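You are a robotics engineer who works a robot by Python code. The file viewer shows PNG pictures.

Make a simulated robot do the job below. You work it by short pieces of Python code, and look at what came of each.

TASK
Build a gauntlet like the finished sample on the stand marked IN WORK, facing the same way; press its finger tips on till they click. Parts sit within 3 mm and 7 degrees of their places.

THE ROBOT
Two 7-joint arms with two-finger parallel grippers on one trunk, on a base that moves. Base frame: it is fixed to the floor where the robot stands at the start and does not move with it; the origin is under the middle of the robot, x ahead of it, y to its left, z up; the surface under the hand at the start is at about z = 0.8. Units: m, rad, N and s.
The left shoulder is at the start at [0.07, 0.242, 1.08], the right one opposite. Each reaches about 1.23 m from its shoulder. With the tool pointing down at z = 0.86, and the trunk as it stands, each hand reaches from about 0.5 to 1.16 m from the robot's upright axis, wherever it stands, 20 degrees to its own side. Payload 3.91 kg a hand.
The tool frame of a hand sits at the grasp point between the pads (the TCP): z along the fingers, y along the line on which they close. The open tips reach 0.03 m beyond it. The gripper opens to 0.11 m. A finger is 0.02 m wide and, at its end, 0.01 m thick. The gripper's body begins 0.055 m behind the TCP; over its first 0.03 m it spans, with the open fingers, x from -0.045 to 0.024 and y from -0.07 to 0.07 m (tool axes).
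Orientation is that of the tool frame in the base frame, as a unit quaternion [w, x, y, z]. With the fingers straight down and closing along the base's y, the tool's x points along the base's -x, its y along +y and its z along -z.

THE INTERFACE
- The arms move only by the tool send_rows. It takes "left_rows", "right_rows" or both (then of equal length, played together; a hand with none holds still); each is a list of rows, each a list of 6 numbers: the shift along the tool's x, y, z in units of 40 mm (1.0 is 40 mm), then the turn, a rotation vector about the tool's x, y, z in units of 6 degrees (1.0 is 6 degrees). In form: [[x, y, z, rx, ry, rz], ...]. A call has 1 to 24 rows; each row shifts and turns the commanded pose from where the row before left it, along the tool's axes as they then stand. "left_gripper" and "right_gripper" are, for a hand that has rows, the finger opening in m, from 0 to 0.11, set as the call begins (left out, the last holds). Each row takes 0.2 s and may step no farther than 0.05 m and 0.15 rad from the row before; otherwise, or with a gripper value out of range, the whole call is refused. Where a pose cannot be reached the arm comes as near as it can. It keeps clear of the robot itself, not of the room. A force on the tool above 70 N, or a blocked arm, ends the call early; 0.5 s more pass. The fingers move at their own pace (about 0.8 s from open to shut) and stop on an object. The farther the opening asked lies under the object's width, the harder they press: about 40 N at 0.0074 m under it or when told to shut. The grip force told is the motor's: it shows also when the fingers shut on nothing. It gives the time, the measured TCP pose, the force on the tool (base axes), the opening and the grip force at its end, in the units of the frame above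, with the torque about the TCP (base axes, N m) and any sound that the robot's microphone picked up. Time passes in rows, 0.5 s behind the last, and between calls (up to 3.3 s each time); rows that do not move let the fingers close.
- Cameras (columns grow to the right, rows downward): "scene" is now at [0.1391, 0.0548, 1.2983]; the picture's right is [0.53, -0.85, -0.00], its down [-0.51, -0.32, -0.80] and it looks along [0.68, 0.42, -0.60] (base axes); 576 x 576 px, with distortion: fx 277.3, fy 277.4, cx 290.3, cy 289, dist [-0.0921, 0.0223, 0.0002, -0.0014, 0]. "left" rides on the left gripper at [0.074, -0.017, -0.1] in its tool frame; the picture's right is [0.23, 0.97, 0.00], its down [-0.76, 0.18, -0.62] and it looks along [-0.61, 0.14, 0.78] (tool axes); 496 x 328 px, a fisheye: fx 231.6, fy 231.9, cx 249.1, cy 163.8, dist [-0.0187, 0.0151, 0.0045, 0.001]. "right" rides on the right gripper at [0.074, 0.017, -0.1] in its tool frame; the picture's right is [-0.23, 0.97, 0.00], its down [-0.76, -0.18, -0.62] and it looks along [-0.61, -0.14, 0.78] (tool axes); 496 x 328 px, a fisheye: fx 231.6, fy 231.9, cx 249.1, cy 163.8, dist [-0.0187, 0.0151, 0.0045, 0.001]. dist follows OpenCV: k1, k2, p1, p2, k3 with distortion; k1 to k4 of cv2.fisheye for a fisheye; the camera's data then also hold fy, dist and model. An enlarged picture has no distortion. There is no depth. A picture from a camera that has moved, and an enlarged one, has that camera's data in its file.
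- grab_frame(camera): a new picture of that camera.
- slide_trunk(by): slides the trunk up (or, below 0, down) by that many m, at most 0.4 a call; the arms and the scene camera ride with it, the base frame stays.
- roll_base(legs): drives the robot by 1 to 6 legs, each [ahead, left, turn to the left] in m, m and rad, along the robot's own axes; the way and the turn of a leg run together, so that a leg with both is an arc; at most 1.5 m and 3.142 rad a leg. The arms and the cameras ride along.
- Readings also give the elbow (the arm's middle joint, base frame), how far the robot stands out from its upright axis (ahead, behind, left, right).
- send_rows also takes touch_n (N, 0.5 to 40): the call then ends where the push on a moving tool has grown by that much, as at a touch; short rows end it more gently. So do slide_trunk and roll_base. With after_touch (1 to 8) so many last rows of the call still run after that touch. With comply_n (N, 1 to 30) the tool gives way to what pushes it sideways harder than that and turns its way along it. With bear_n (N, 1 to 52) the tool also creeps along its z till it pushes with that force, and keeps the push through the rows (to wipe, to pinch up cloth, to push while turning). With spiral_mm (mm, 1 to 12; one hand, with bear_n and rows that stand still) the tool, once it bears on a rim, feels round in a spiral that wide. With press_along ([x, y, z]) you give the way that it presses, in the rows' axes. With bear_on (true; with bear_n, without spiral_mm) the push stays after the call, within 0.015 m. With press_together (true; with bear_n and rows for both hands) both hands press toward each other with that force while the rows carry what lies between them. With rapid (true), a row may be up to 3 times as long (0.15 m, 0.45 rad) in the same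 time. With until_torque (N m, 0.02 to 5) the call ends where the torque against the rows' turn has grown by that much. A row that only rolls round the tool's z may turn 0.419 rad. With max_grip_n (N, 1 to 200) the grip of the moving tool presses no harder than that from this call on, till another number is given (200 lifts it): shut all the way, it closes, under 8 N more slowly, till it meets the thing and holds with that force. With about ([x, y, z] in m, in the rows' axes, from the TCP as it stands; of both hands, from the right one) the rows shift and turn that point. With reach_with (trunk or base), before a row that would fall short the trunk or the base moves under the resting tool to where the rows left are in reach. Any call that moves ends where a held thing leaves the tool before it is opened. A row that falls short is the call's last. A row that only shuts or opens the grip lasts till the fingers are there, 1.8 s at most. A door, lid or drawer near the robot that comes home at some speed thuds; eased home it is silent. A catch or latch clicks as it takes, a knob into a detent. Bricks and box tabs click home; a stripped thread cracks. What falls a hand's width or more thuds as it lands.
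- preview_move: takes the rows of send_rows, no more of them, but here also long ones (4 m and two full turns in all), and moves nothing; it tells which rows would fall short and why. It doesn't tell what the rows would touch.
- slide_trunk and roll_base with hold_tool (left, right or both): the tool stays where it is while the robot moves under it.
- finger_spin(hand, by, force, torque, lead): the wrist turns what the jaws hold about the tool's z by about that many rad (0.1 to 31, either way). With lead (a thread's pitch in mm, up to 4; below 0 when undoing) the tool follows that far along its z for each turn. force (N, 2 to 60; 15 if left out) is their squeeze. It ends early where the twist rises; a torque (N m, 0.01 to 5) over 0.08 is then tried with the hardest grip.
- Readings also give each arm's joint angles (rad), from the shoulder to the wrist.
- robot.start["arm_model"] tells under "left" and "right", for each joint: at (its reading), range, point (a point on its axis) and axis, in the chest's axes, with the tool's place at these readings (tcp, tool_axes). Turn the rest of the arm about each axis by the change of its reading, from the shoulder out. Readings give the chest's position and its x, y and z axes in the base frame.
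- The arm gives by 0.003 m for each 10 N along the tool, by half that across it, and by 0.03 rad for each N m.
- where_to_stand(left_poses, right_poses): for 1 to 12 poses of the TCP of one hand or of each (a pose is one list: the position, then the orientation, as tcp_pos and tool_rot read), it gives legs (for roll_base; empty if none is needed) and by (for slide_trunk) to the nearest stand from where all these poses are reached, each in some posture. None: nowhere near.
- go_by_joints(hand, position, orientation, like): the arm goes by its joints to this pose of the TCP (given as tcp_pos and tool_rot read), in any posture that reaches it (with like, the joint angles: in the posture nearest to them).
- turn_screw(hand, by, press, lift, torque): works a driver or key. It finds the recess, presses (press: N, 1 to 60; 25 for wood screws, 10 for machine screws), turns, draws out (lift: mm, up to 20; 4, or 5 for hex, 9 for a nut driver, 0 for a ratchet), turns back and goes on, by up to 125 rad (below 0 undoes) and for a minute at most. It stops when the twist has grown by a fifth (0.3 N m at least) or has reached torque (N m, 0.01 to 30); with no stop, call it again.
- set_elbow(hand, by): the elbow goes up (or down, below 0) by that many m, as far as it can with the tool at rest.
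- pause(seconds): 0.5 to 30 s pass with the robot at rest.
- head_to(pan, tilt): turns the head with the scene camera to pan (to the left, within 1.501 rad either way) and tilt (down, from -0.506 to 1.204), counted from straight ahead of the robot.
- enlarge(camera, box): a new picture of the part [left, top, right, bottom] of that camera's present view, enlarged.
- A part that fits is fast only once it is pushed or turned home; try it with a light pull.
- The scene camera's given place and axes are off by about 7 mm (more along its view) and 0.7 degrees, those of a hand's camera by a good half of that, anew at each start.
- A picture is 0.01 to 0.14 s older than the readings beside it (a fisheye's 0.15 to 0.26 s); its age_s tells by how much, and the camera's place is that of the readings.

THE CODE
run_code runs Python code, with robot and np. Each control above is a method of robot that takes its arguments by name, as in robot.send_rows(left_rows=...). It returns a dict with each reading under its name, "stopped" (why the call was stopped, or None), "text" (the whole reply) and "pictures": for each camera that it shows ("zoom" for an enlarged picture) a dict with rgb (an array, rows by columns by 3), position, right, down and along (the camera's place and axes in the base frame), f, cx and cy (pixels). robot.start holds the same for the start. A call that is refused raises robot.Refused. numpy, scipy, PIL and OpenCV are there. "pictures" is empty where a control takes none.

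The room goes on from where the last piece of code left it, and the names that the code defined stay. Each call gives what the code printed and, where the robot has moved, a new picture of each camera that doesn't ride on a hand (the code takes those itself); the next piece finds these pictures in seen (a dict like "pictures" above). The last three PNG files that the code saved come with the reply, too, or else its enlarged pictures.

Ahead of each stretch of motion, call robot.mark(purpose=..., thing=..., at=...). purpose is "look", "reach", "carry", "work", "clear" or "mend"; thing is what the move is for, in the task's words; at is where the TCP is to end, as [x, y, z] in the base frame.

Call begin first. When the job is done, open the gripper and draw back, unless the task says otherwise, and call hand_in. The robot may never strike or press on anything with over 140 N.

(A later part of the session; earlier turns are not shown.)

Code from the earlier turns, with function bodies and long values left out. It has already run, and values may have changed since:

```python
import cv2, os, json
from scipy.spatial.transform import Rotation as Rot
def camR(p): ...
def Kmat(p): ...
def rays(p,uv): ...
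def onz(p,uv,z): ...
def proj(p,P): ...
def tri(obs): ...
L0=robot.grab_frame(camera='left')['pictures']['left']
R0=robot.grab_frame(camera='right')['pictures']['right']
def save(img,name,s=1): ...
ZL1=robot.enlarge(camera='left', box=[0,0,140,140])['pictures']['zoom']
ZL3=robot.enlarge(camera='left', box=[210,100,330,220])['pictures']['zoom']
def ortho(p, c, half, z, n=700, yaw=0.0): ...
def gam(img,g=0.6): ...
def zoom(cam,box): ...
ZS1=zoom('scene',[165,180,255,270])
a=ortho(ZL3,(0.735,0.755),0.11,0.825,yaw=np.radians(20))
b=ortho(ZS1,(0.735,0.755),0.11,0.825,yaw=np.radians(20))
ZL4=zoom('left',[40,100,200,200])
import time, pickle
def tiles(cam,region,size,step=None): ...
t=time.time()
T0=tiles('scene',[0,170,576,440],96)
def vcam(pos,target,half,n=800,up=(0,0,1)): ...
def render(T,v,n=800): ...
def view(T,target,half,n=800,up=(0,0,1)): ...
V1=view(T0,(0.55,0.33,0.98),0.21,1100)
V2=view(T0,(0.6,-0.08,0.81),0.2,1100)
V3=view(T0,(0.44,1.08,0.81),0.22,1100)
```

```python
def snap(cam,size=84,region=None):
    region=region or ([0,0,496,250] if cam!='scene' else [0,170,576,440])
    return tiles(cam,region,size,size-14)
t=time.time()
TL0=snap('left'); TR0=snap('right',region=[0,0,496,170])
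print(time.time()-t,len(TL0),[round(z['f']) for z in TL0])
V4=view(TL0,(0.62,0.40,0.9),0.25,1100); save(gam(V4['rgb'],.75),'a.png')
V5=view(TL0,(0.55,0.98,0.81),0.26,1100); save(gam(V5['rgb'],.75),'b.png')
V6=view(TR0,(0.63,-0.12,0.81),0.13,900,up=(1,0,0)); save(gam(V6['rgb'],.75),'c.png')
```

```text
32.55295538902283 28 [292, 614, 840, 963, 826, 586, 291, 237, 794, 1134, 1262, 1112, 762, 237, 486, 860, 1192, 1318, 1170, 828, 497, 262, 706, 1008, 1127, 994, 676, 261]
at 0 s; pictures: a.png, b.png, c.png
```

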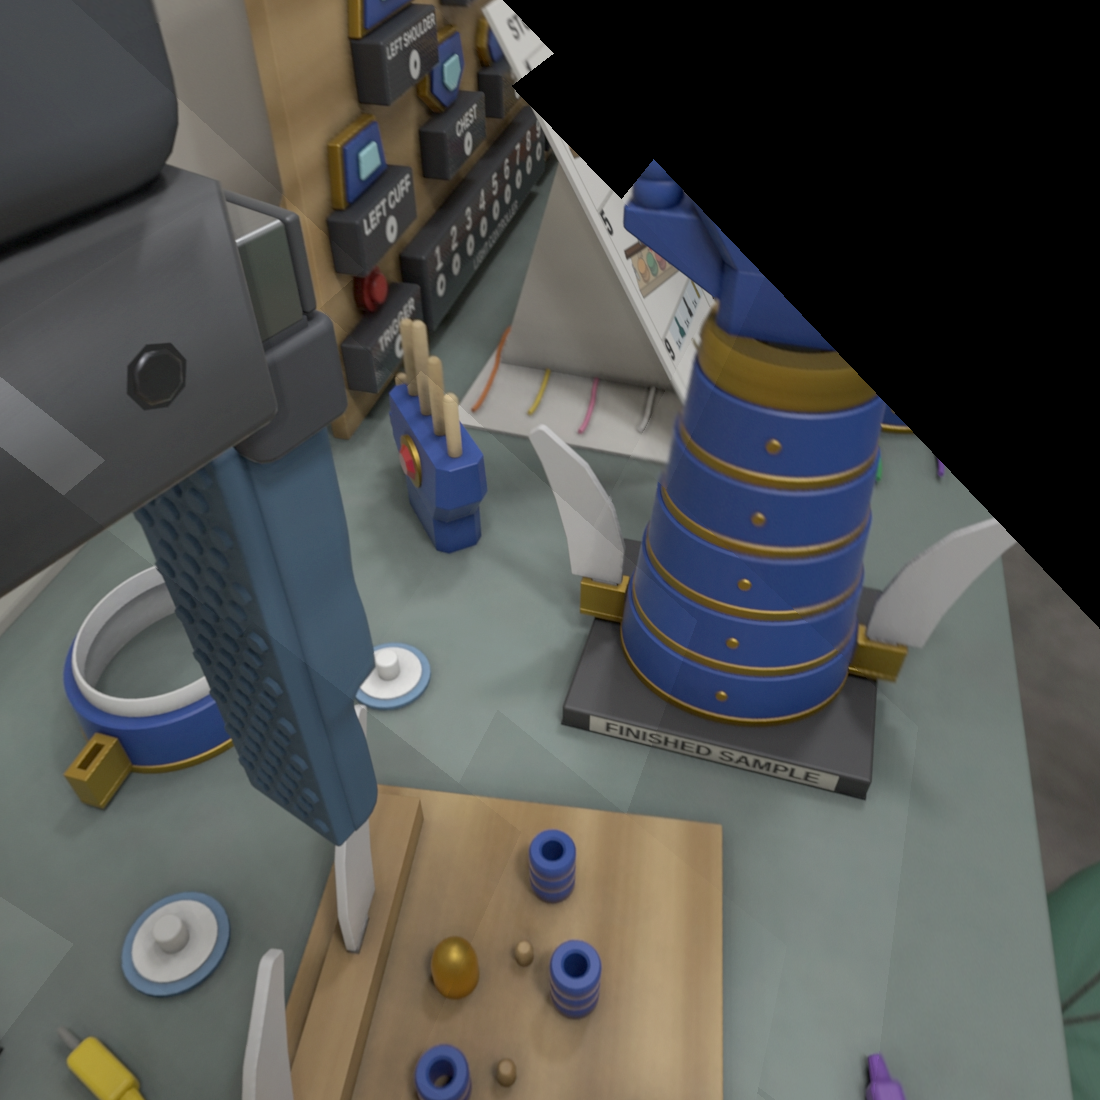

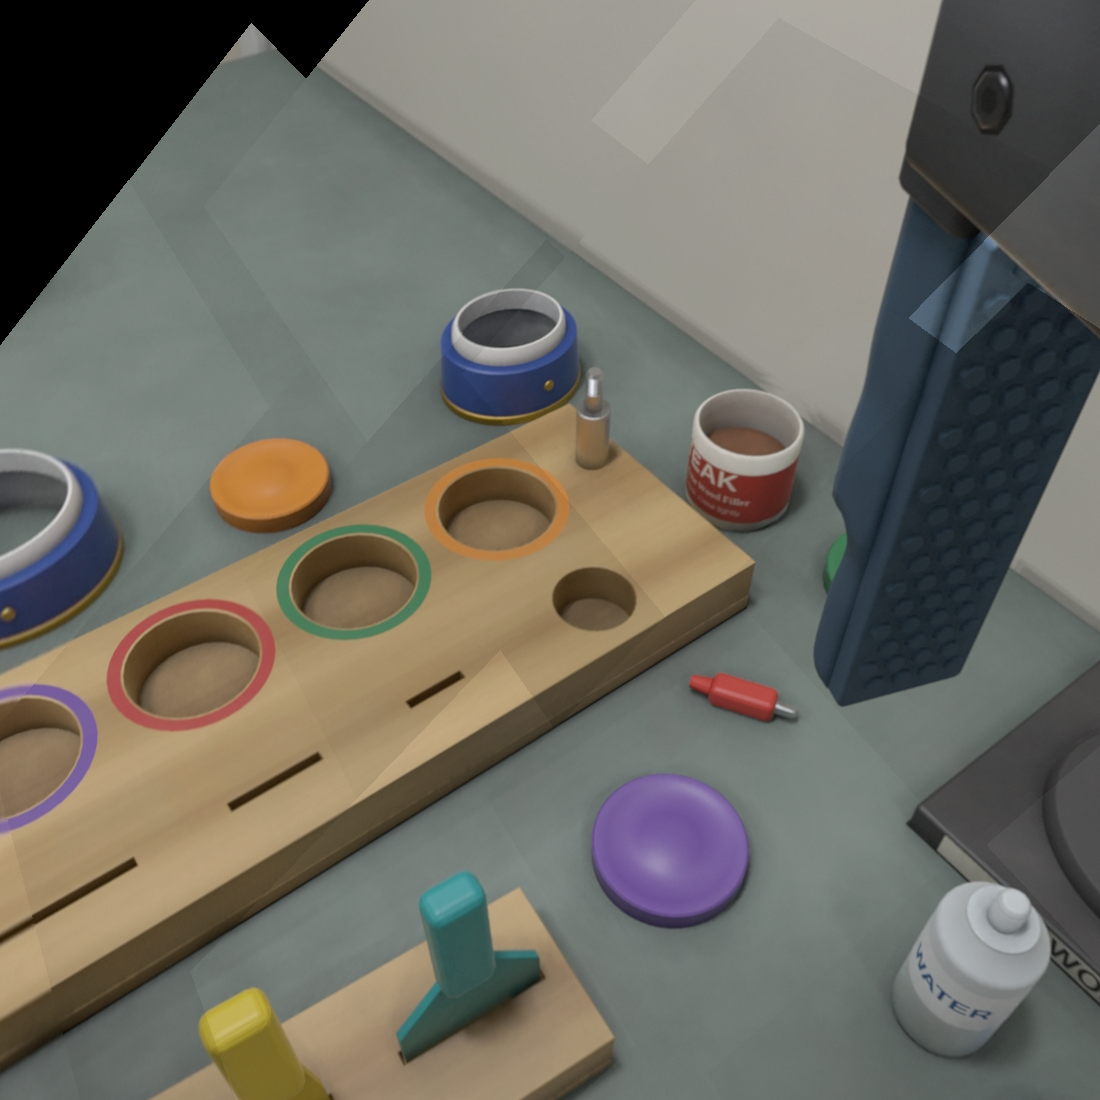

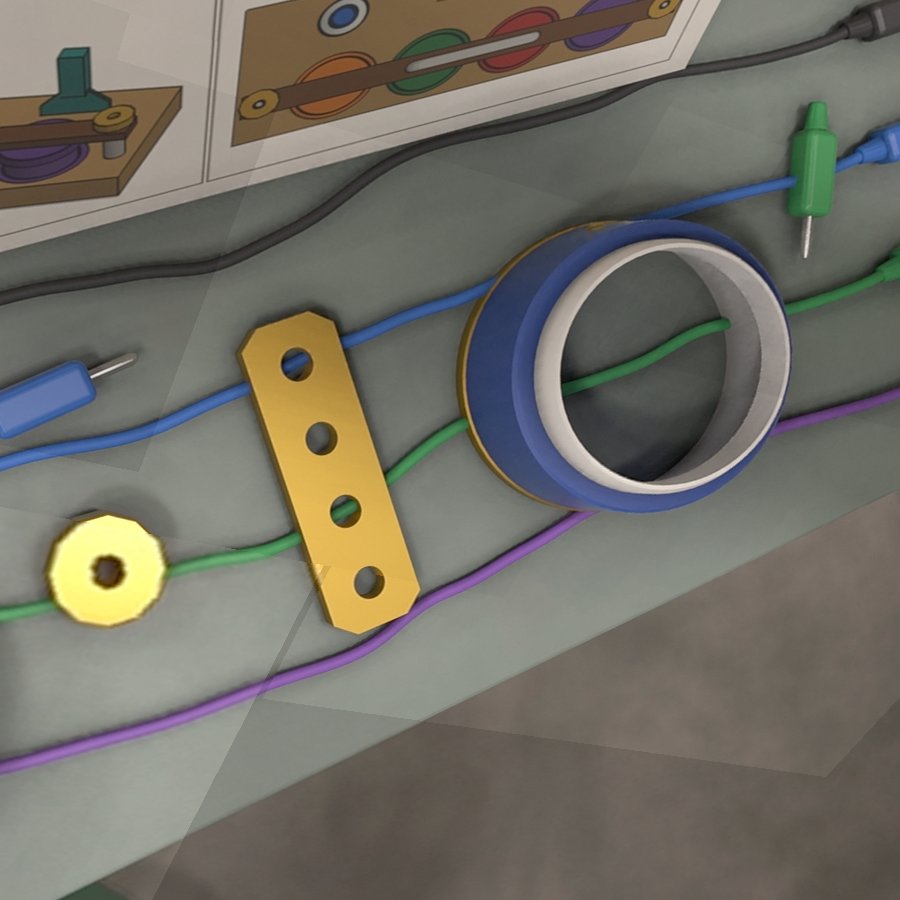

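```python
def q2R(q): return Rot.from_quat([q[1],q[2],q[3],q[0]]).as_matrix()
def R2q(R):
    q=Rot.from_matrix(R).as_quat(); return [float(q[3]),float(q[0]),float(q[1]),float(q[2])]
ST=dict(robot.start)
def tcp(h,st=None):
    st=st or ST; return np.array(st[h+'_tcp_pos'],float),q2R(st[h+'_tool_rot'])
def draw(v,lines=(),pts=(),g=.75,col=(255,0,0)):
    im=np.ascontiguousarray(gam(v['rgb'],g))
    for L in lines:
        uv=proj(v,L).reshape(-1,2); cv2.polylines(im,[np.round(uv*16).astype(np.int32)],False,col,1,cv2.LINE_AA,4)
    for P in pts:
        uv=proj(v,P); cv2.circle(im,tuple(int(x) for x in np.round(uv*16)),40,(0,255,0),1,cv2.LINE_AA,4)
    return im
def fingerlines(p,R,gap):
    out=[]
    for s in(1,-1):
        y=s*gap/2
        out.append(p+np.array([[-.01,y,-.02],[-.01,y,.03],[.01,y,.03],[.01,y,-.02]])@R.T)
        out.append(p+np.array([[-.01,y,.03],[-.01,y+s*.01,.03],[.01,y+s*.01,.03],[.01,y,.03]])@R.T)
    return out
TG0=tiles('scene',[100,70,196,230],96)+tiles('scene',[420,90,560,260],96)
pl,Rl=tcp('left');pr,Rr=tcp('right')
VgL=view(TG0+T0,pl+[0,0,0.08],0.15,800);VgR=view(TG0+T0,pr+[0,0,.08],0.15,800)
save(np.hstack([draw(VgL,fingerlines(pl,Rl,.11)),draw(VgR,fingerlines(pr,Rr,.11))]),'a.png')
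VfL=[view(TL0,pl+Rl@[0,s*.055,0.015],0.03,600,up=(1,0,0)) for s in(1,-1)]
VfR=[view(TR0,pr+Rr@[0,s*.055,0.015],0.03,600,up=(1,0,0)) for s in(1,-1)]
save(np.hstack([draw(v,fingerlines(pl,Rl,.11)) for v in VfL]),'b.png')
save(np.hstack([draw(v,fingerlines(pr,Rr,.11)) for v in VfR]),'c.png')
```

```text
at 0 s; pictures: a.png, b.png, c.png
```

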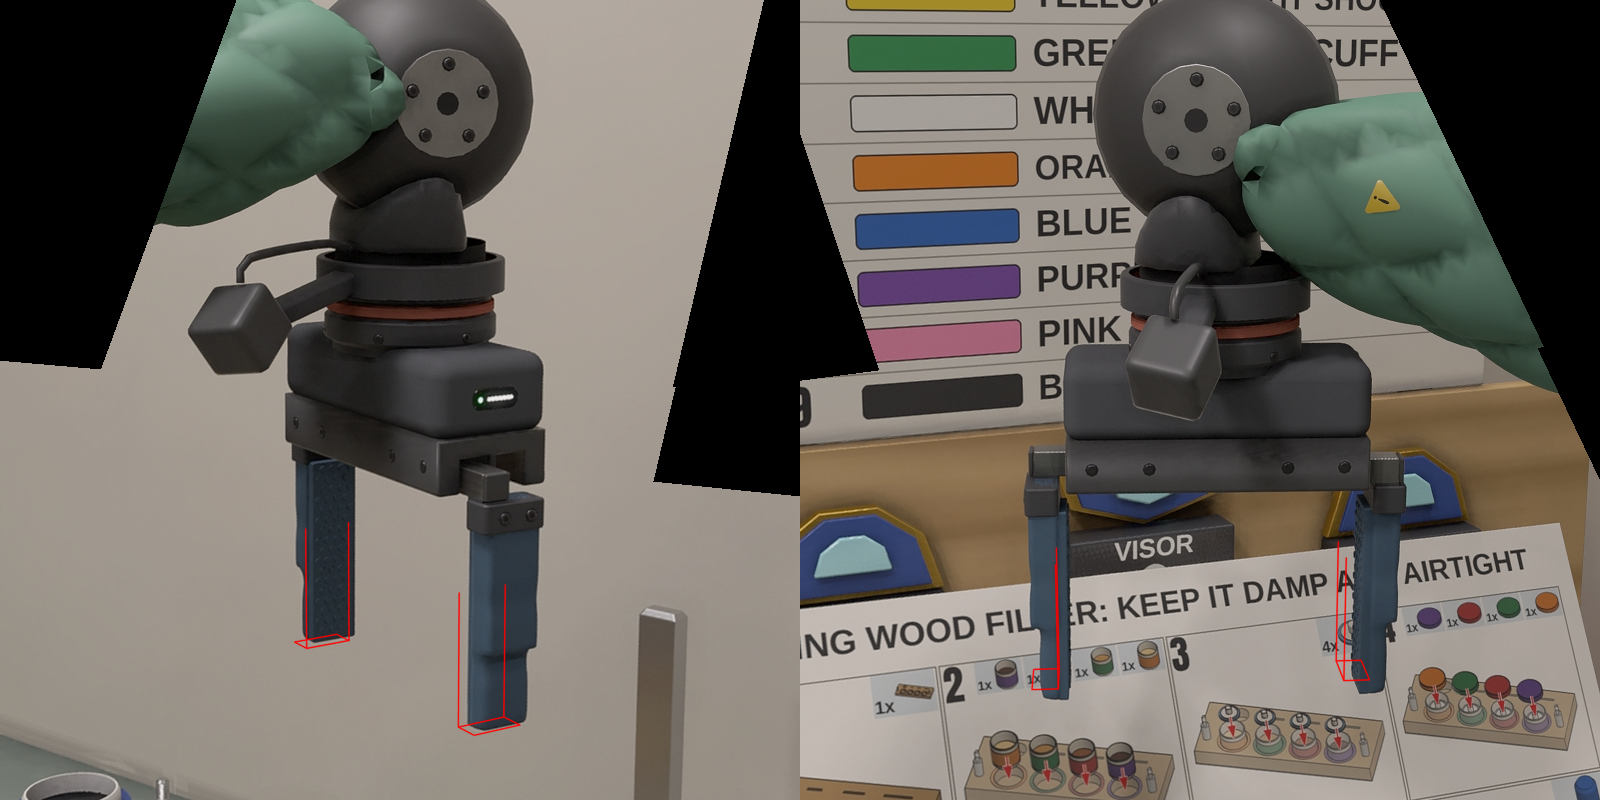

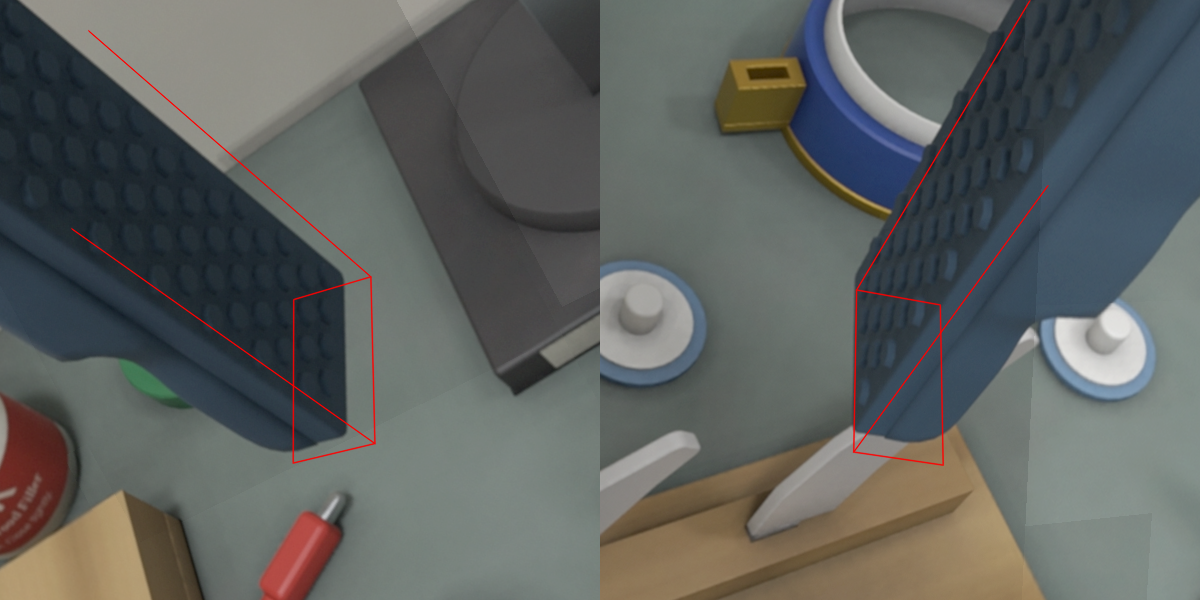

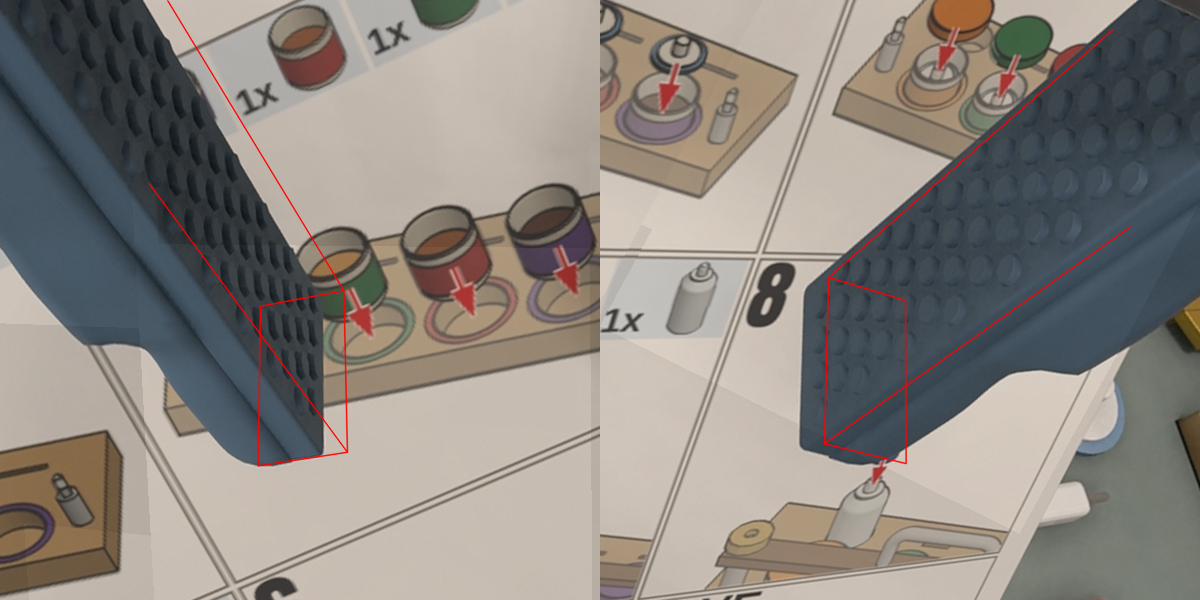

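```python
from scipy.optimize import least_squares
CAL={c:np.zeros(6) for c in('scene','left','right')}
OBS=[]   # (name, cam, pos, R, ray_in_cam, sigma, frame)  frame: None or (p,R) of a tool the point rides on
KNOWN={} # name -> (xyz prior, sigma xyz)
def ob(name,cam,T,v,uv,sig=0.0012,frame=None):
    R=camR(T[0]); d=R.T@rays(v,uv)[0]
    OBS.append((name,cam,np.array(T[0]['position'],float),R,d,sig,frame))
def pair(name,a,b): ob(name,*a); ob(name,*b)
s1=lambda uv:('scene',T0,V1,uv); l4=lambda uv:('left',TL0,V4,uv); s3=lambda uv:('scene',T0,V3,uv); l5=lambda uv:('left',TL0,V5,uv); s2=lambda uv:('scene',T0,V2,uv); r6=lambda uv:('right',TR0,V6,uv)
for n,a,b in [('sampFLb',(340,986),(866,798)),('trayFR',(321,850),(722,825)),('pegP',(720,505),(450,396)),('pegR',(761,477),(434,358)),('pegM',(800,451),(418,322)),('pegI',(835,459),(407,321)),
  ('seg3a',(276,693),(552,850)),('seg3b',(177,705),(575,965)),('seg2a',(132,661),(442,1072)),('mp1',(220,712),(523,950)),('mp2',(134,706),(506,1069))]: pair(n,s1(a),l4(b))
for n,a,b in [('bolt',(966,395),(595,372)),('sl1',(781,686),(407,705)),('sl2',(840,669),(464,675)),('sl3',(604,747),(229,807)),('sl4',(696,719),(321,756)),('sl5',(519,779),(136,861)),('hole',(981,620),(594,598)),
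  ('rivL2',(887,475),(549,385)),('rivL1',(276,640),(8,613)),('blk',(921,478),(571,404)),('kblk',(1052,897),(613,1040))]: pair(n,s3(a),l5(b))
for n,a,b in [('h1',(523,465),(296,363)),('h2',(555,498),(321,438)),('h3',(589,532),(345,510)),('h4',(624,567),(369,582)),('nut',(417,575),(108,571)),('plugb',(411,488),(136,357)),('plugg',(906,338),(806,258))]: pair(n,s2(a),r6(b))
for cam,T,Vs,fr,uvs in [('left',TL0,VfL,(pl,Rl),[(344,276),(347,436),(256,276),(255,434)]),('right',TR0,VfR,(pr,Rr),[(322,292),(324,456),(204,288),(200,447)])]:
    for i,(x,s) in enumerate([(-.01,1),(.01,1),(-.01,-1),(.01,-1)]):
        n='tip%d'%i; KNOWN[n]=(np.array([x,s*.055,.03]),np.array([.0005,.0003,.0007])); ob(n,cam,T,Vs[i//2],uvs[i],0.002,fr)
ob('tip1','scene',T0,VgL,(311,641),0.002,(pl,Rl)); ob('tip0','scene',T0,VgL,(355,636),0.002,(pl,Rl))
for i,(a,b) in enumerate(zip([(297,424),(322,433),(392,455),(423,467)],[(291,469),(349,469),(487,467),(544,467)])):
    ob('scr%d'%i,'scene',T0,VgL,a,0.0015,(pl,Rl)); ob('scr%d'%i,'scene',T0,VgR,b,0.001,(pr,Rr))
for i,(a,b) in enumerate(zip([(780,493),(688,493),(350,455),(212,423)],[(797,413),(663,443),(328,481),(234,482)])):
    ob('scr%d'%i,'left',[L0],L0,np.array(a)/2-.25,0.004,(pl,Rl)); ob('scr%d'%i,'right',[R0],R0,np.array(b)/2-.25,0.004,(pr,Rr))
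PRI={'scene':np.array([.004,.004,.006,.008,.008,.008]),'left':np.array([.0025,.0025,.0035,.005,.005,.005]),'right':np.array([.0025,.0025,.0035,.005,.005,.005])}
def corr(cam,pos,R,c=None):
    c=CAL[cam] if c is None else c
    return pos+R@c[:3],R@Rot.from_rotvec(c[3:]).as_matrix()
PTS={}
def bundle(verbose=True):
    names=sorted({o[0] for o in OBS}); idx={n:i for i,n in enumerate(names)}; cams=list(CAL)
    X0=[]
    for n in names:
        if n in KNOWN: X0.append(KNOWN[n][0]); continue
        A=np.zeros((3,3));b=np.zeros(3)
        for o in OBS:
            if o[0]!=n: continue
            p,R=corr(o[1],o[2],o[3]); d=R@o[4]
            if o[6] is not None: p=o[6][1].T@(p-o[6][0]); d=o[6][1].T@d
            M=np.eye(3)-np.outer(d,d);A+=M;b+=M@p
        X0.append(np.linalg.lstsq(A,b,rcond=None)[0])
    oi=np.array([idx[o[0]] for o in OBS]); oc=np.array([cams.index(o[1]) for o in OBS])
    oP=np.array([o[2] if o[6] is None else o[6][1].T@(o[2]-o[6][0]) for o in OBS]); oR=np.array([o[3] if o[6] is None else o[6][1].T@o[3] for o in OBS])
    oD=np.array([o[4] for o in OBS]); oS=np.array([o[5] for o in OBS])
    def ro(x):
        C=x[:18].reshape(3,6); X=x[18:].reshape(-1,3); dR=Rot.from_rotvec(C[:,3:]).as_matrix()
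        e=np.einsum('nji,nj->ni',oR,X[oi]-oP)-C[oc,:3]; e=np.einsum('nji,nj->ni',dR[oc],e); e/=np.linalg.norm(e,axis=1,keepdims=True)
        return (e-oD)/oS[:,None]
    def res(x):
        X=x[18:].reshape(-1,3)
        return np.r_[ro(x).ravel(),x[:18]/np.concatenate([PRI[c] for c in cams]),np.concatenate([(X[idx[n]]-KNOWN[n][0])/KNOWN[n][1] for n in KNOWN if n in idx])]
    s=least_squares(res,np.r_[np.concatenate([CAL[c] for c in cams]),np.ravel(X0)],loss='soft_l1',f_scale=2,x_scale=.001)
    cov=np.linalg.pinv(s.jac.T@s.jac); sd=np.sqrt(np.diag(cov))
    for i,c in enumerate(cams):
        CAL[c]=s.x[6*i:6*i+6].copy(); print(c,CAL[c]*1000,'+-',np.round(sd[6*i:6*i+6]*1000,1))
    r=np.linalg.norm(ro(s.x),axis=1)
    for n in names:
        PTS[n]=s.x[18:].reshape(-1,3)[idx[n]].copy()
        if verbose or r[oi==idx[n]].max()>3: print(n,PTS[n],np.round(r[oi==idx[n]],1))
    print('rms',np.sqrt((r**2).mean()))
bundle()
```

```text
scene [-1.021  -2.5928  2.4672 -2.114  -0.4079 -9.9121] +- [2.3 2.2 0.8 3.7 2.6 1.6]
left [-1.7926 -2.2504  2.8684 -1.2322  2.5076  2.9782] +- [0.5 0.6 0.6 3.5 2.7 2.3]
right [ -0.601    0.1335   0.2741  -6.4379  -7.8186 -13.0931] +- [0.6 0.6 0.6 3.9 3.8 2.9]
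blk [0.5853 1.0557 0.828 ] [0.2 0.1]
bolt [0.5821 1.0125 0.8811] [0.1 0. ]
h1 [ 0.6569 -0.0822  0.8066] [0.3 0.1]
h2 [ 0.6358 -0.0893  0.8068] [0.1 0.1]
h3 [ 0.6151 -0.0965  0.8066] [0.1 0.1]
h4 [ 0.594  -0.1036  0.8069] [0.3 0.2]
hole [0.555  0.9277 0.8295] [0.1 0. ]
kblk [0.5041 0.7555 0.8236] [0.2 0.1]
mp1 [0.5464 0.5263 0.8141] [0.6 0.3]
mp2 [0.5263 0.565  0.814 ] [0.1 0. ]
nut [ 0.6027 -0.0285  0.8149] [0.2 0.1]
pegI [0.7763 0.3132 0.9209] [0.1 0.1]
pegM [0.7576 0.324  0.9312] [0.5 0.3]
pegP [0.7196 0.3463 0.9109] [0. 0.]
pegR [0.7387 0.3349 0.9213] [0.1 0.1]
plugb [ 0.6584 -0.0384  0.8043] [0.1 0.1]
plugg [ 0.6917 -0.2572  0.8041] [0.6 0.4]
rivL1 [0.311  1.003  0.8178] [0.1 0.1]
rivL2 [0.5833 1.0875 0.8165] [0.4 0.2]
sampFLb [0.4578 0.3723 0.7991] [0.6 0.4]
scr0 [ 0.0223  0.0458 -0.0625] [0.2 0.4 0.4 0.3]
scr1 [ 0.0224  0.0249 -0.0626] [0.3 0.3 0.1 0.2]
scr2 [ 0.0225 -0.0251 -0.0627] [0.6 0.1 0.2 0.2]
scr3 [ 0.0224 -0.0457 -0.0626] [0.3 0.6 0.4 0.3]
seg2a [0.542  0.581  0.8254] [0.1 0. ]
seg3a [0.5546 0.4937 0.8356] [0.3 0.2]
seg3b [0.5216 0.5267 0.835 ] [0.1 0. ]
sl1 [0.4671 0.8958 0.8308] [0.4 0.1]
sl2 [0.492  0.9041 0.8298] [0.3 0.1]
sl3 [0.3961 0.8709 0.8304] [0.5 0.2]
sl4 [0.4314 0.8829 0.83  ] [0.1 0.1]
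sl5 [0.3629 0.8589 0.8303] [0.1 0.1]
tip0 [-0.0099  0.0551  0.03  ] [1.3 1.  0.7]
tip1 [0.0099 0.055  0.0299] [0.8 0.6 0.4]
tip2 [-0.0098 -0.0551  0.0302] [0.4 0.7]
tip3 [ 0.0097 -0.0551  0.0297] [0.7 0.3]
trayFR [0.5071 0.4269 0.8059] [1.2 0.7]
rms 0.3819162083253192
at 0 s; pictures: none, as the robot has not moved
```

```python
def fixp(cam,z):
    p,R=corr(cam,np.array(z['position'],float),camR(z)); z=dict(z); z.update(position=p,right=R[:,0],down=R[:,1],along=R[:,2]); return z
def fix(cam,T): return [fixp(cam,z) for z in T]
C0=fix('scene',T0+TG0);CL0=fix('left',TL0);CR0=fix('right',TR0)
def grid(ims,nc):
    while len(ims)%nc: ims=ims+[np.zeros_like(ims[0])]
    return np.vstack([np.hstack(ims[i:i+nc]) for i in range(0,len(ims),nc)])
RV={'R1':[view(C0,(0.53,0.035,0.82),0.062,600)],'R2':[view(C0,(0.632,-0.19,0.82),0.066,600),view(CR0,(0.632,-0.19,0.82),0.066,600)],
    'L1':[view(C0,(0.30,1.05,0.82),0.07,600)],'L2':[view(C0,(0.575,1.125,0.82),0.062,600),view(CL0,(0.575,1.125,0.82),0.062,600)]}
save(grid([gam(v['rgb'],.75) for k in RV for v in RV[k]],3),'a.png')
```

```text
at 0 s; pictures: a.png
```

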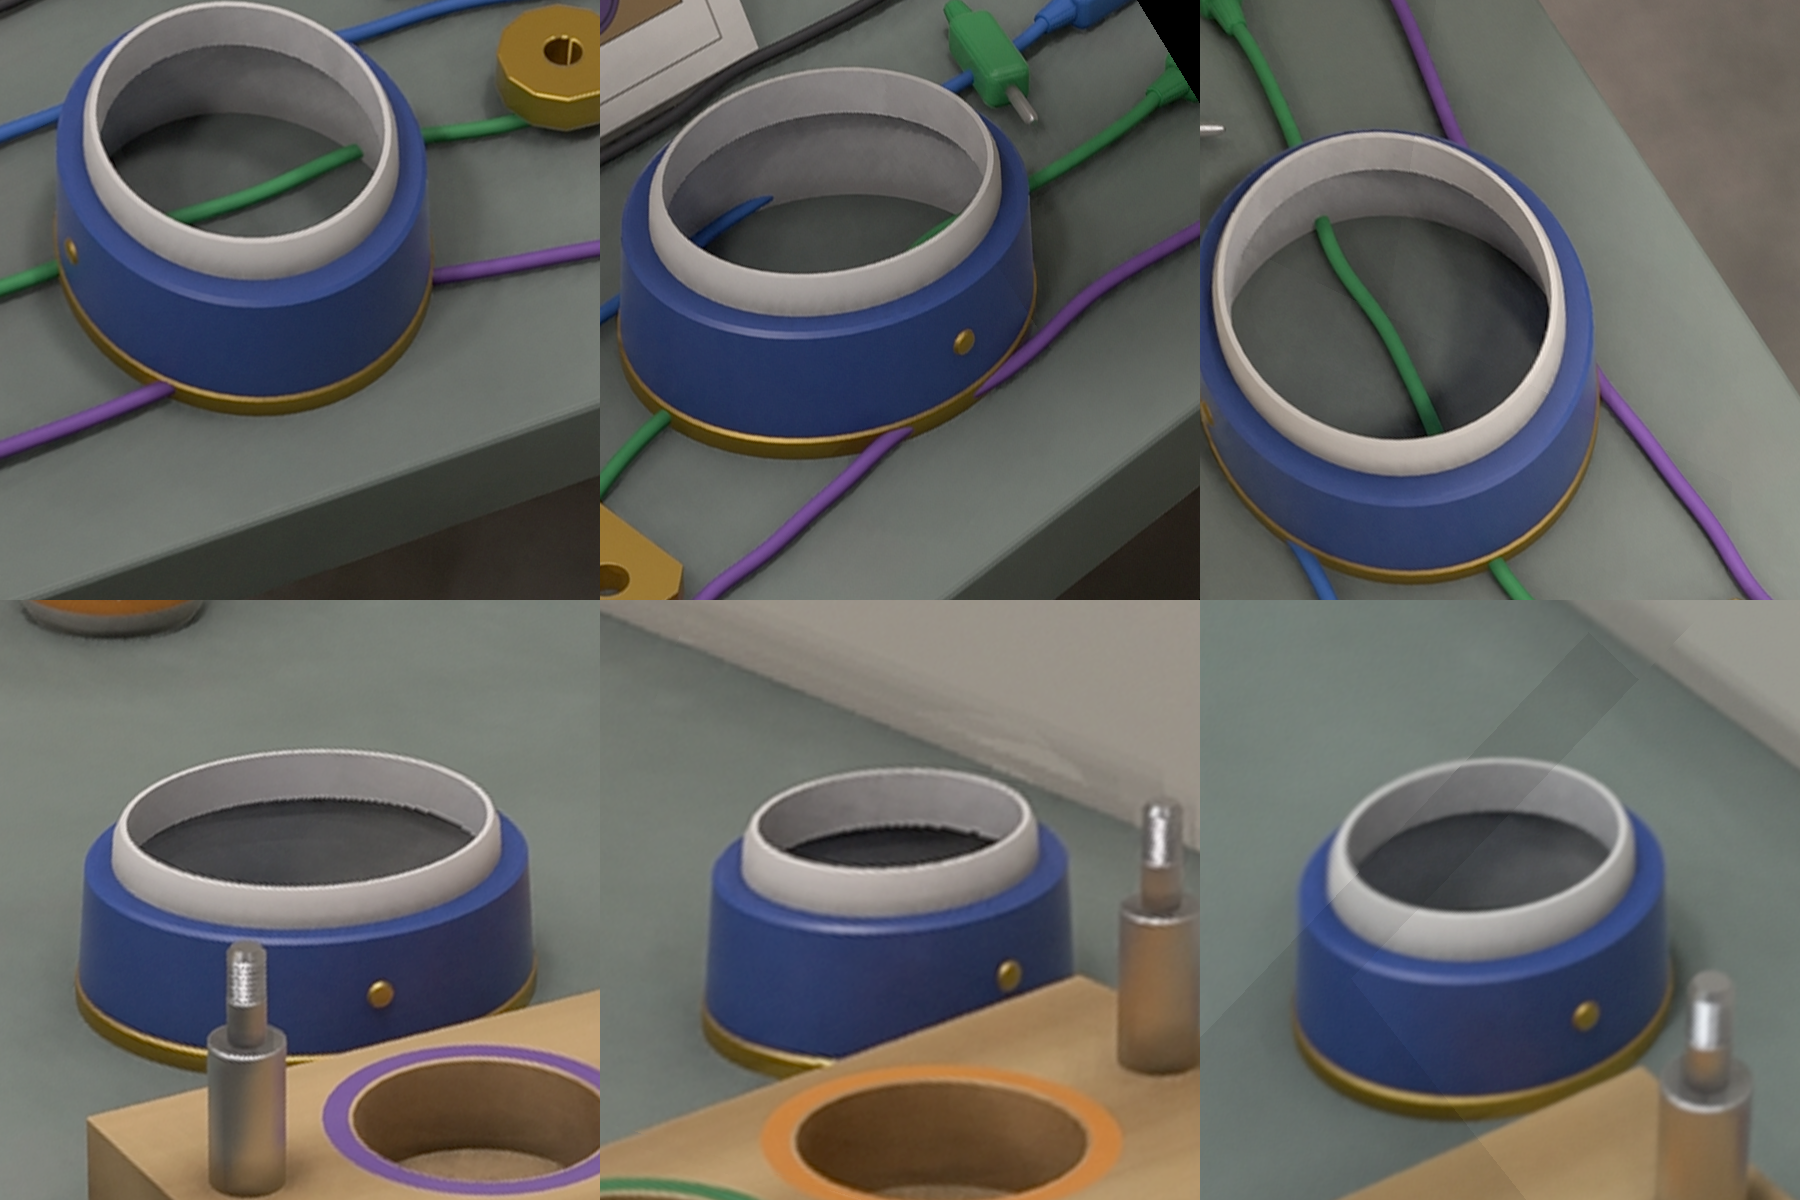

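```python
def Rz(a): return Rot.from_rotvec([0,0,a]).as_matrix()
def ell(c,yaw,a,b,z,n=73,t0=0,t1=2*np.pi):
    t=np.linspace(t0,t1,n); return np.c_[a*np.cos(t),b*np.sin(t),np.zeros(n)]@Rz(yaw).T+[c[0],c[1],z]
def cdist(v,P,uv):
    q=proj(v,P); uv=np.asarray(uv,float).reshape(-1,2); A=q[:-1];D=q[1:]-A
    t=np.clip(((uv[:,None]-A)*D).sum(-1)/np.maximum((D*D).sum(-1),1e-12),0,1); E=uv[:,None]-(A+t[...,None]*D); i=np.argmin((E**2).sum(-1),1)
    e=E[np.arange(len(uv)),i]; d=D[i]/np.linalg.norm(D[i],axis=1,keepdims=True); return e[:,0]*d[:,1]-e[:,1]*d[:,0]
RP={'R1':[dict(top=[(90,130),(130,47),(235,6),(340,48),(388,130),(340,210),(240,239),(140,208)],bot=[(255,415),(130,372),(370,380),(75,305)],col=[(240,279),(150,250),(335,252)],riv=(70,250))],
'R2':[dict(top=[(60,192),(130,103),(250,70),(350,95),(394,160),(330,240),(200,275),(100,250)],bot=[(200,459),(100,438),(30,375),(330,430),(420,340)],col=[(200,316),(100,290),(320,285)],riv=(364,341)),
      dict(top=[(22,285),(70,180),(180,136),(300,180),(354,300),(300,405),(190,442),(70,395)],bot=[(190,583),(100,560),(290,560),(370,480)],col=[(190,476),(90,446),(290,447)],riv=(7,413))],
'L1':[dict(top=[(123,232),(200,168),(320,151),(440,172),(492,220),(420,270),(300,286),(180,272)],bot=[(200,470),(120,450),(80,415),(530,395)],col=[(300,329),(170,311),(440,305)],riv=(380,394))],
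'L2':[dict(top=[(153,226),(210,183),(295,169),(380,182),(428,220),(370,260),(290,271),(200,260)],bot=[(180,475),(130,459),(106,435)],col=[(290,317),(190,303),(390,298)],riv=(409,374)),
      dict(top=[(145,245),(210,180),(300,161),(380,177),(422,230),(360,292),(270,313),(180,296)],bot=[(260,519),(160,496),(105,455),(380,492),(455,435)],col=[(270,361),(170,339),(380,333)],riv=(386,416))]}
RING={}
for k,c0,y0 in [('R1',(.53,.035),.3),('R2',(.632,-.19),0),('L1',(.3,1.05),0),('L2',(.575,1.125),.3)]:
    def res(x):
        cx,cy,yaw,at,bt,H,ab,bb,z0=x; r=[]
        for v,d in zip(RV[k],RP[k]):
            r+=list(cdist(v,ell((cx,cy),yaw,at,bt,z0+H,200),d['top']))+list(cdist(v,ell((cx,cy),yaw,ab,bb,z0,200),d['bot']))
            e=[proj(v,np.array([cx,cy,z0+.0165])+Rz(yaw)@[0,s*(bb-.0015),0])-d['riv'] for s in(1,-1)]; r+=list(min(e,key=np.linalg.norm)*.7)
        r+=[(z0-.8)/.0005,((ab-at)-(bb-bt))/.001,(H-.042)/.003]
        return r
    s=least_squares(res,[*c0,y0,.04,.034,.042,.05,.044,.8],x_scale=.001); RING[k]=s.x; print(k,s.x,np.degrees(s.x[2]),np.round(np.std(s.fun),1))
ims=[]
for k in RV:
    cx,cy,yaw,at,bt,H,ab,bb,z0=RING[k]
    for v in RV[k]: ims.append(draw(v,[ell((cx,cy),yaw,at,bt,z0+H),ell((cx,cy),yaw,ab,bb,z0)]))
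save(grid(ims,3),'a.png',.7)
```

```text
R1 [0.5605 0.0459 0.3052 0.0326 0.0303 0.042  0.0453 0.0391 0.8   ] 17.484948449258848 1.9
R2 [ 0.6567 -0.1842 -1.266   0.0382  0.0339  0.0422  0.0495  0.0443  0.7988] -72.53616915364987 2.9
L1 [0.3013 1.0466 0.2191 0.0433 0.0368 0.0423 0.0554 0.0457 0.8001] 12.555379875530125 1.7
L2 [0.5707 1.12   0.3902 0.0292 0.0257 0.0414 0.0416 0.0359 0.7989] 22.35492671196021 2.1
at 0 s; pictures: a.png
```

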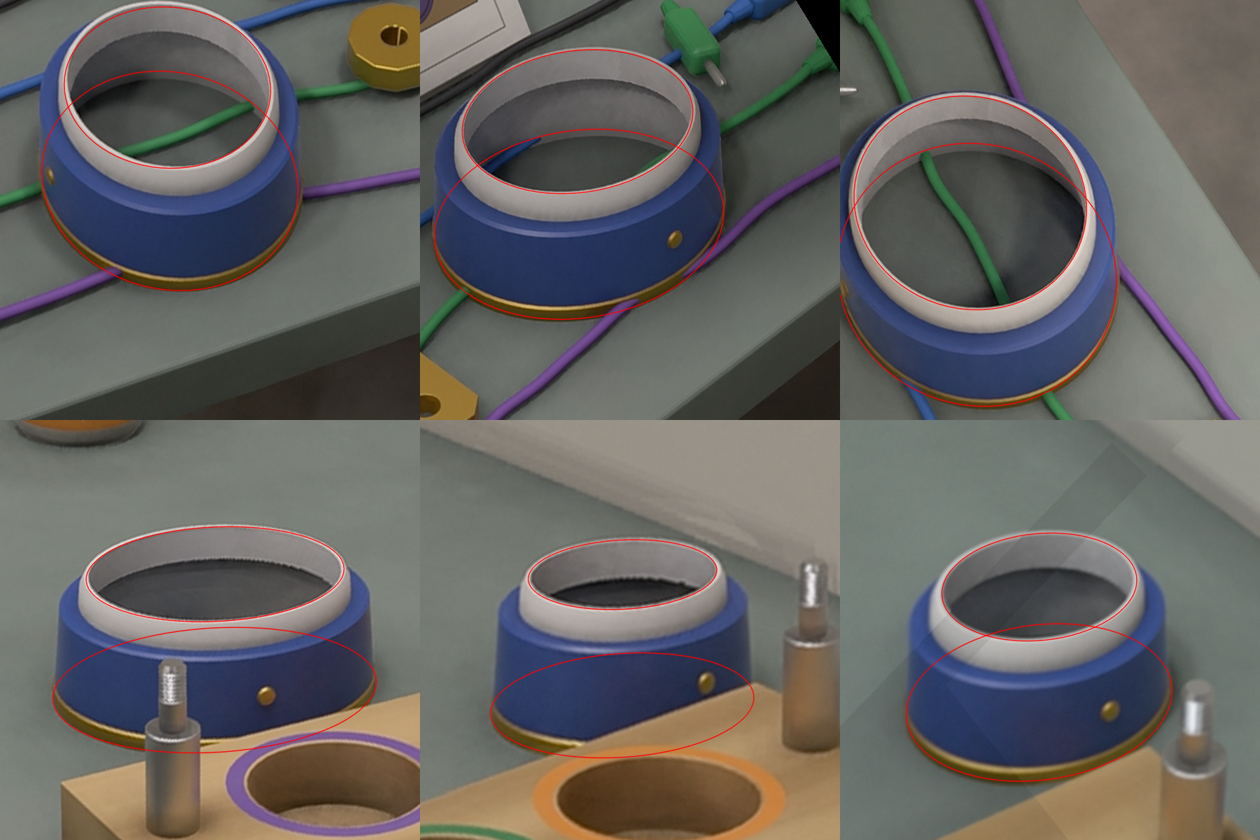

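```python
W1=view(C0,(0.735,0.755,0.9),0.14,900); W2=view(CL0,(0.735,0.755,0.85),0.12,900)
save(np.hstack([gam(W1['rgb'],.6),gam(W2['rgb'],.6)]),'a.png')
W3=view(C0,(0.77,0.41,0.85),0.16,900); W4=view(CL0,(0.77,0.44,0.84),0.15,900)
save(np.hstack([gam(W3['rgb'],.7),gam(W4['rgb'],.7)]),'b.png')
```

```text
at 0 s; pictures: a.png, b.png
```

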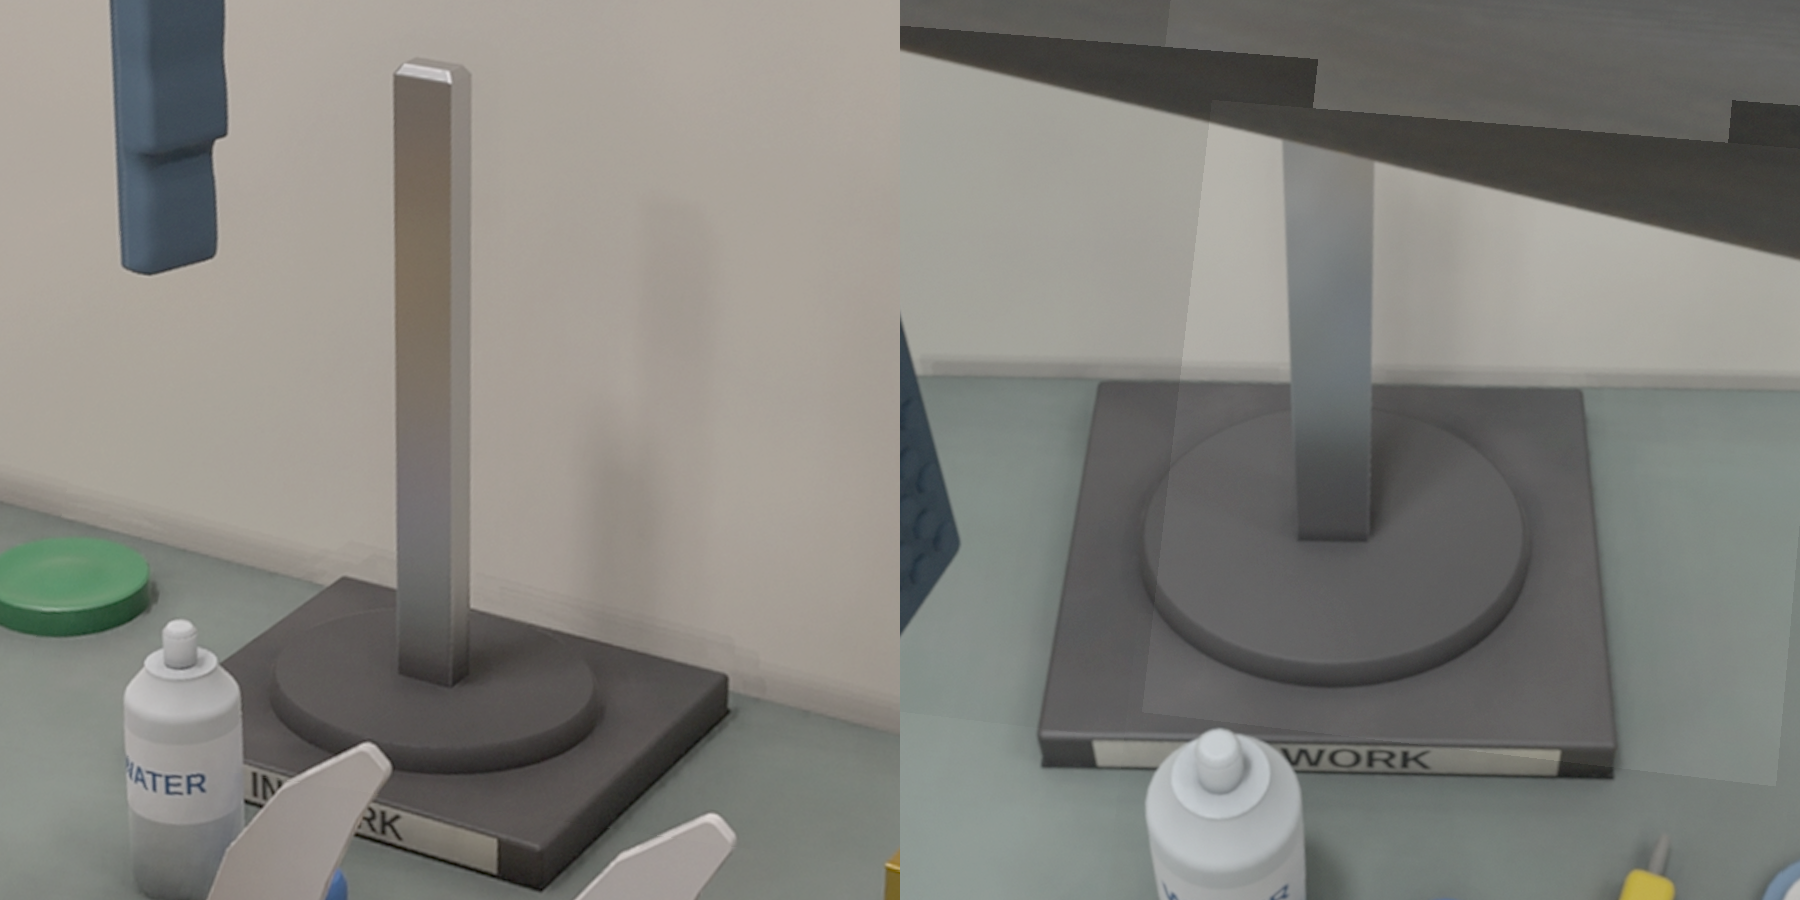

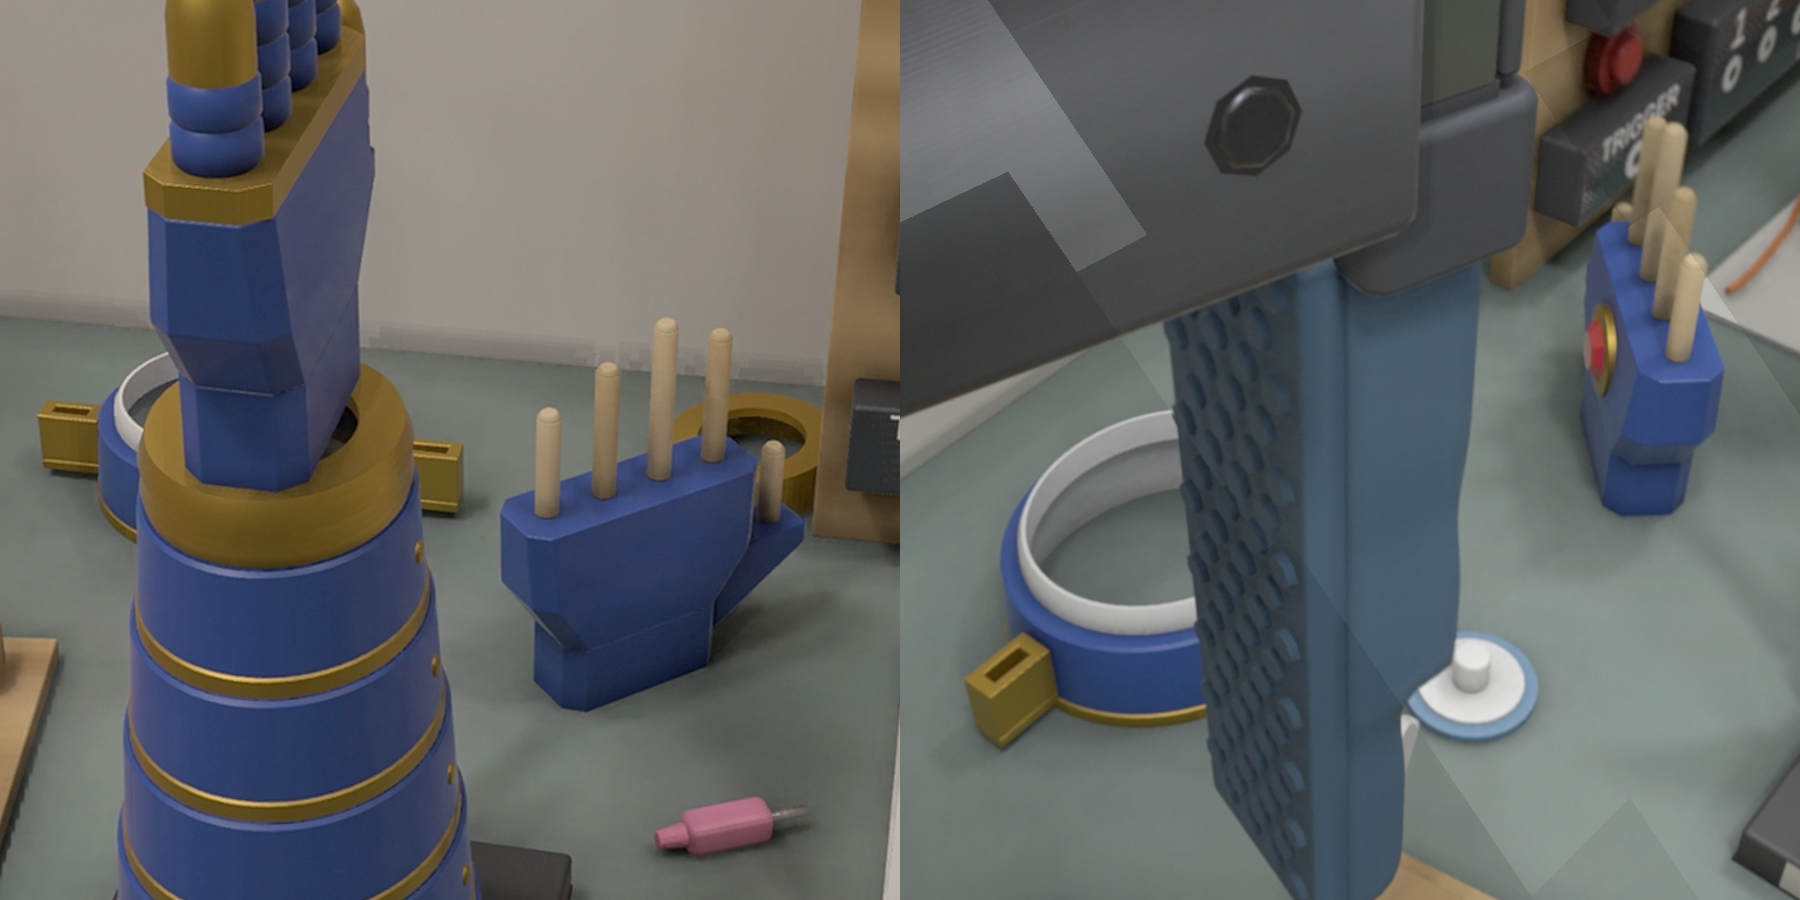

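```python
def T2(a,b,A=W1,B=W2): 
    x,e=tri([(A,a),(B,(b[0]-900,b[1]))]); return x,np.round(e*1000,1)
for n,a,b in [('FRb',(541,888),(1612,776)),('FRt',(542,850),(1613,746)),('BRt',(727,675),(1582,391)),('BLt',(345,577),(1100,382)),('postFL',(399,673),(1298,541)),('postFR',(452,685),(1369,541)),('bottle',(180,622),(1219,735)),('labR',(497,874),(1559,775))]:
    print(n,*T2(a,b))
print('FLb',onz(W2,(1042-900,767),.8),'FLt',onz(W2,(1040-900,735),.814))
e=np.array([onz(W1,(0,502),.8),onz(W1,(899,735),.8),onz(W2,(20,376),.8),onz(W2,(890,392),.8),onz(W3,(0,317),.8),onz(W3,(820,385),.8)]); print(e)
d=np.linalg.svd(e[:,:2]-e[:,:2].mean(0))[2]; n=d[1]*np.sign(d[1][0]); print(np.degrees(np.arctan2(n[1],n[0])), e[:,:2]@n)
Vw=view(C0,(0.8,0.3,0.3),0.6,900)
a=zoom('scene',[330,380,576,576]); b=zoom('scene',[0,100,130,260])
save(np.hstack([gam(a['rgb'],.45),gam(b['rgb'],.7)]),'a.png',1.3)
```

```text
FRb [0.6953 0.6663 0.7986] [0.1 0.1]
FRt [0.6966 0.6677 0.8103] [0.1 0.1]
BRt [0.8156 0.7095 0.812 ] [0.1 0.1]
BLt [0.768  0.8503 0.8104] [0.2 0.2]
postFL [0.7222 0.7652 0.8219] [0.2 0.2]
postFR [0.7287 0.7467 0.8227] [0.3 0.3]
bottle [0.6214 0.741  0.8826] [0.6 0.6]
labR [0.6896 0.6793 0.7998] [0.3 0.3]
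FLb [0.6438 0.8063 0.8   ] FLt [0.6449 0.8053 0.814 ]
[[0.7234 1.0015 0.8   ]
 [0.8447 0.6598 0.8   ]
 [0.7586 0.911  0.8   ]
 [0.8508 0.6499 0.8   ]
 [0.8394 0.6725 0.8   ]
 [0.9588 0.3404 0.8   ]]
19.497312906168784 [1.0162 1.0165 1.0191 1.0189 1.0158 1.0175]
at 0 s; pictures: a.png
```

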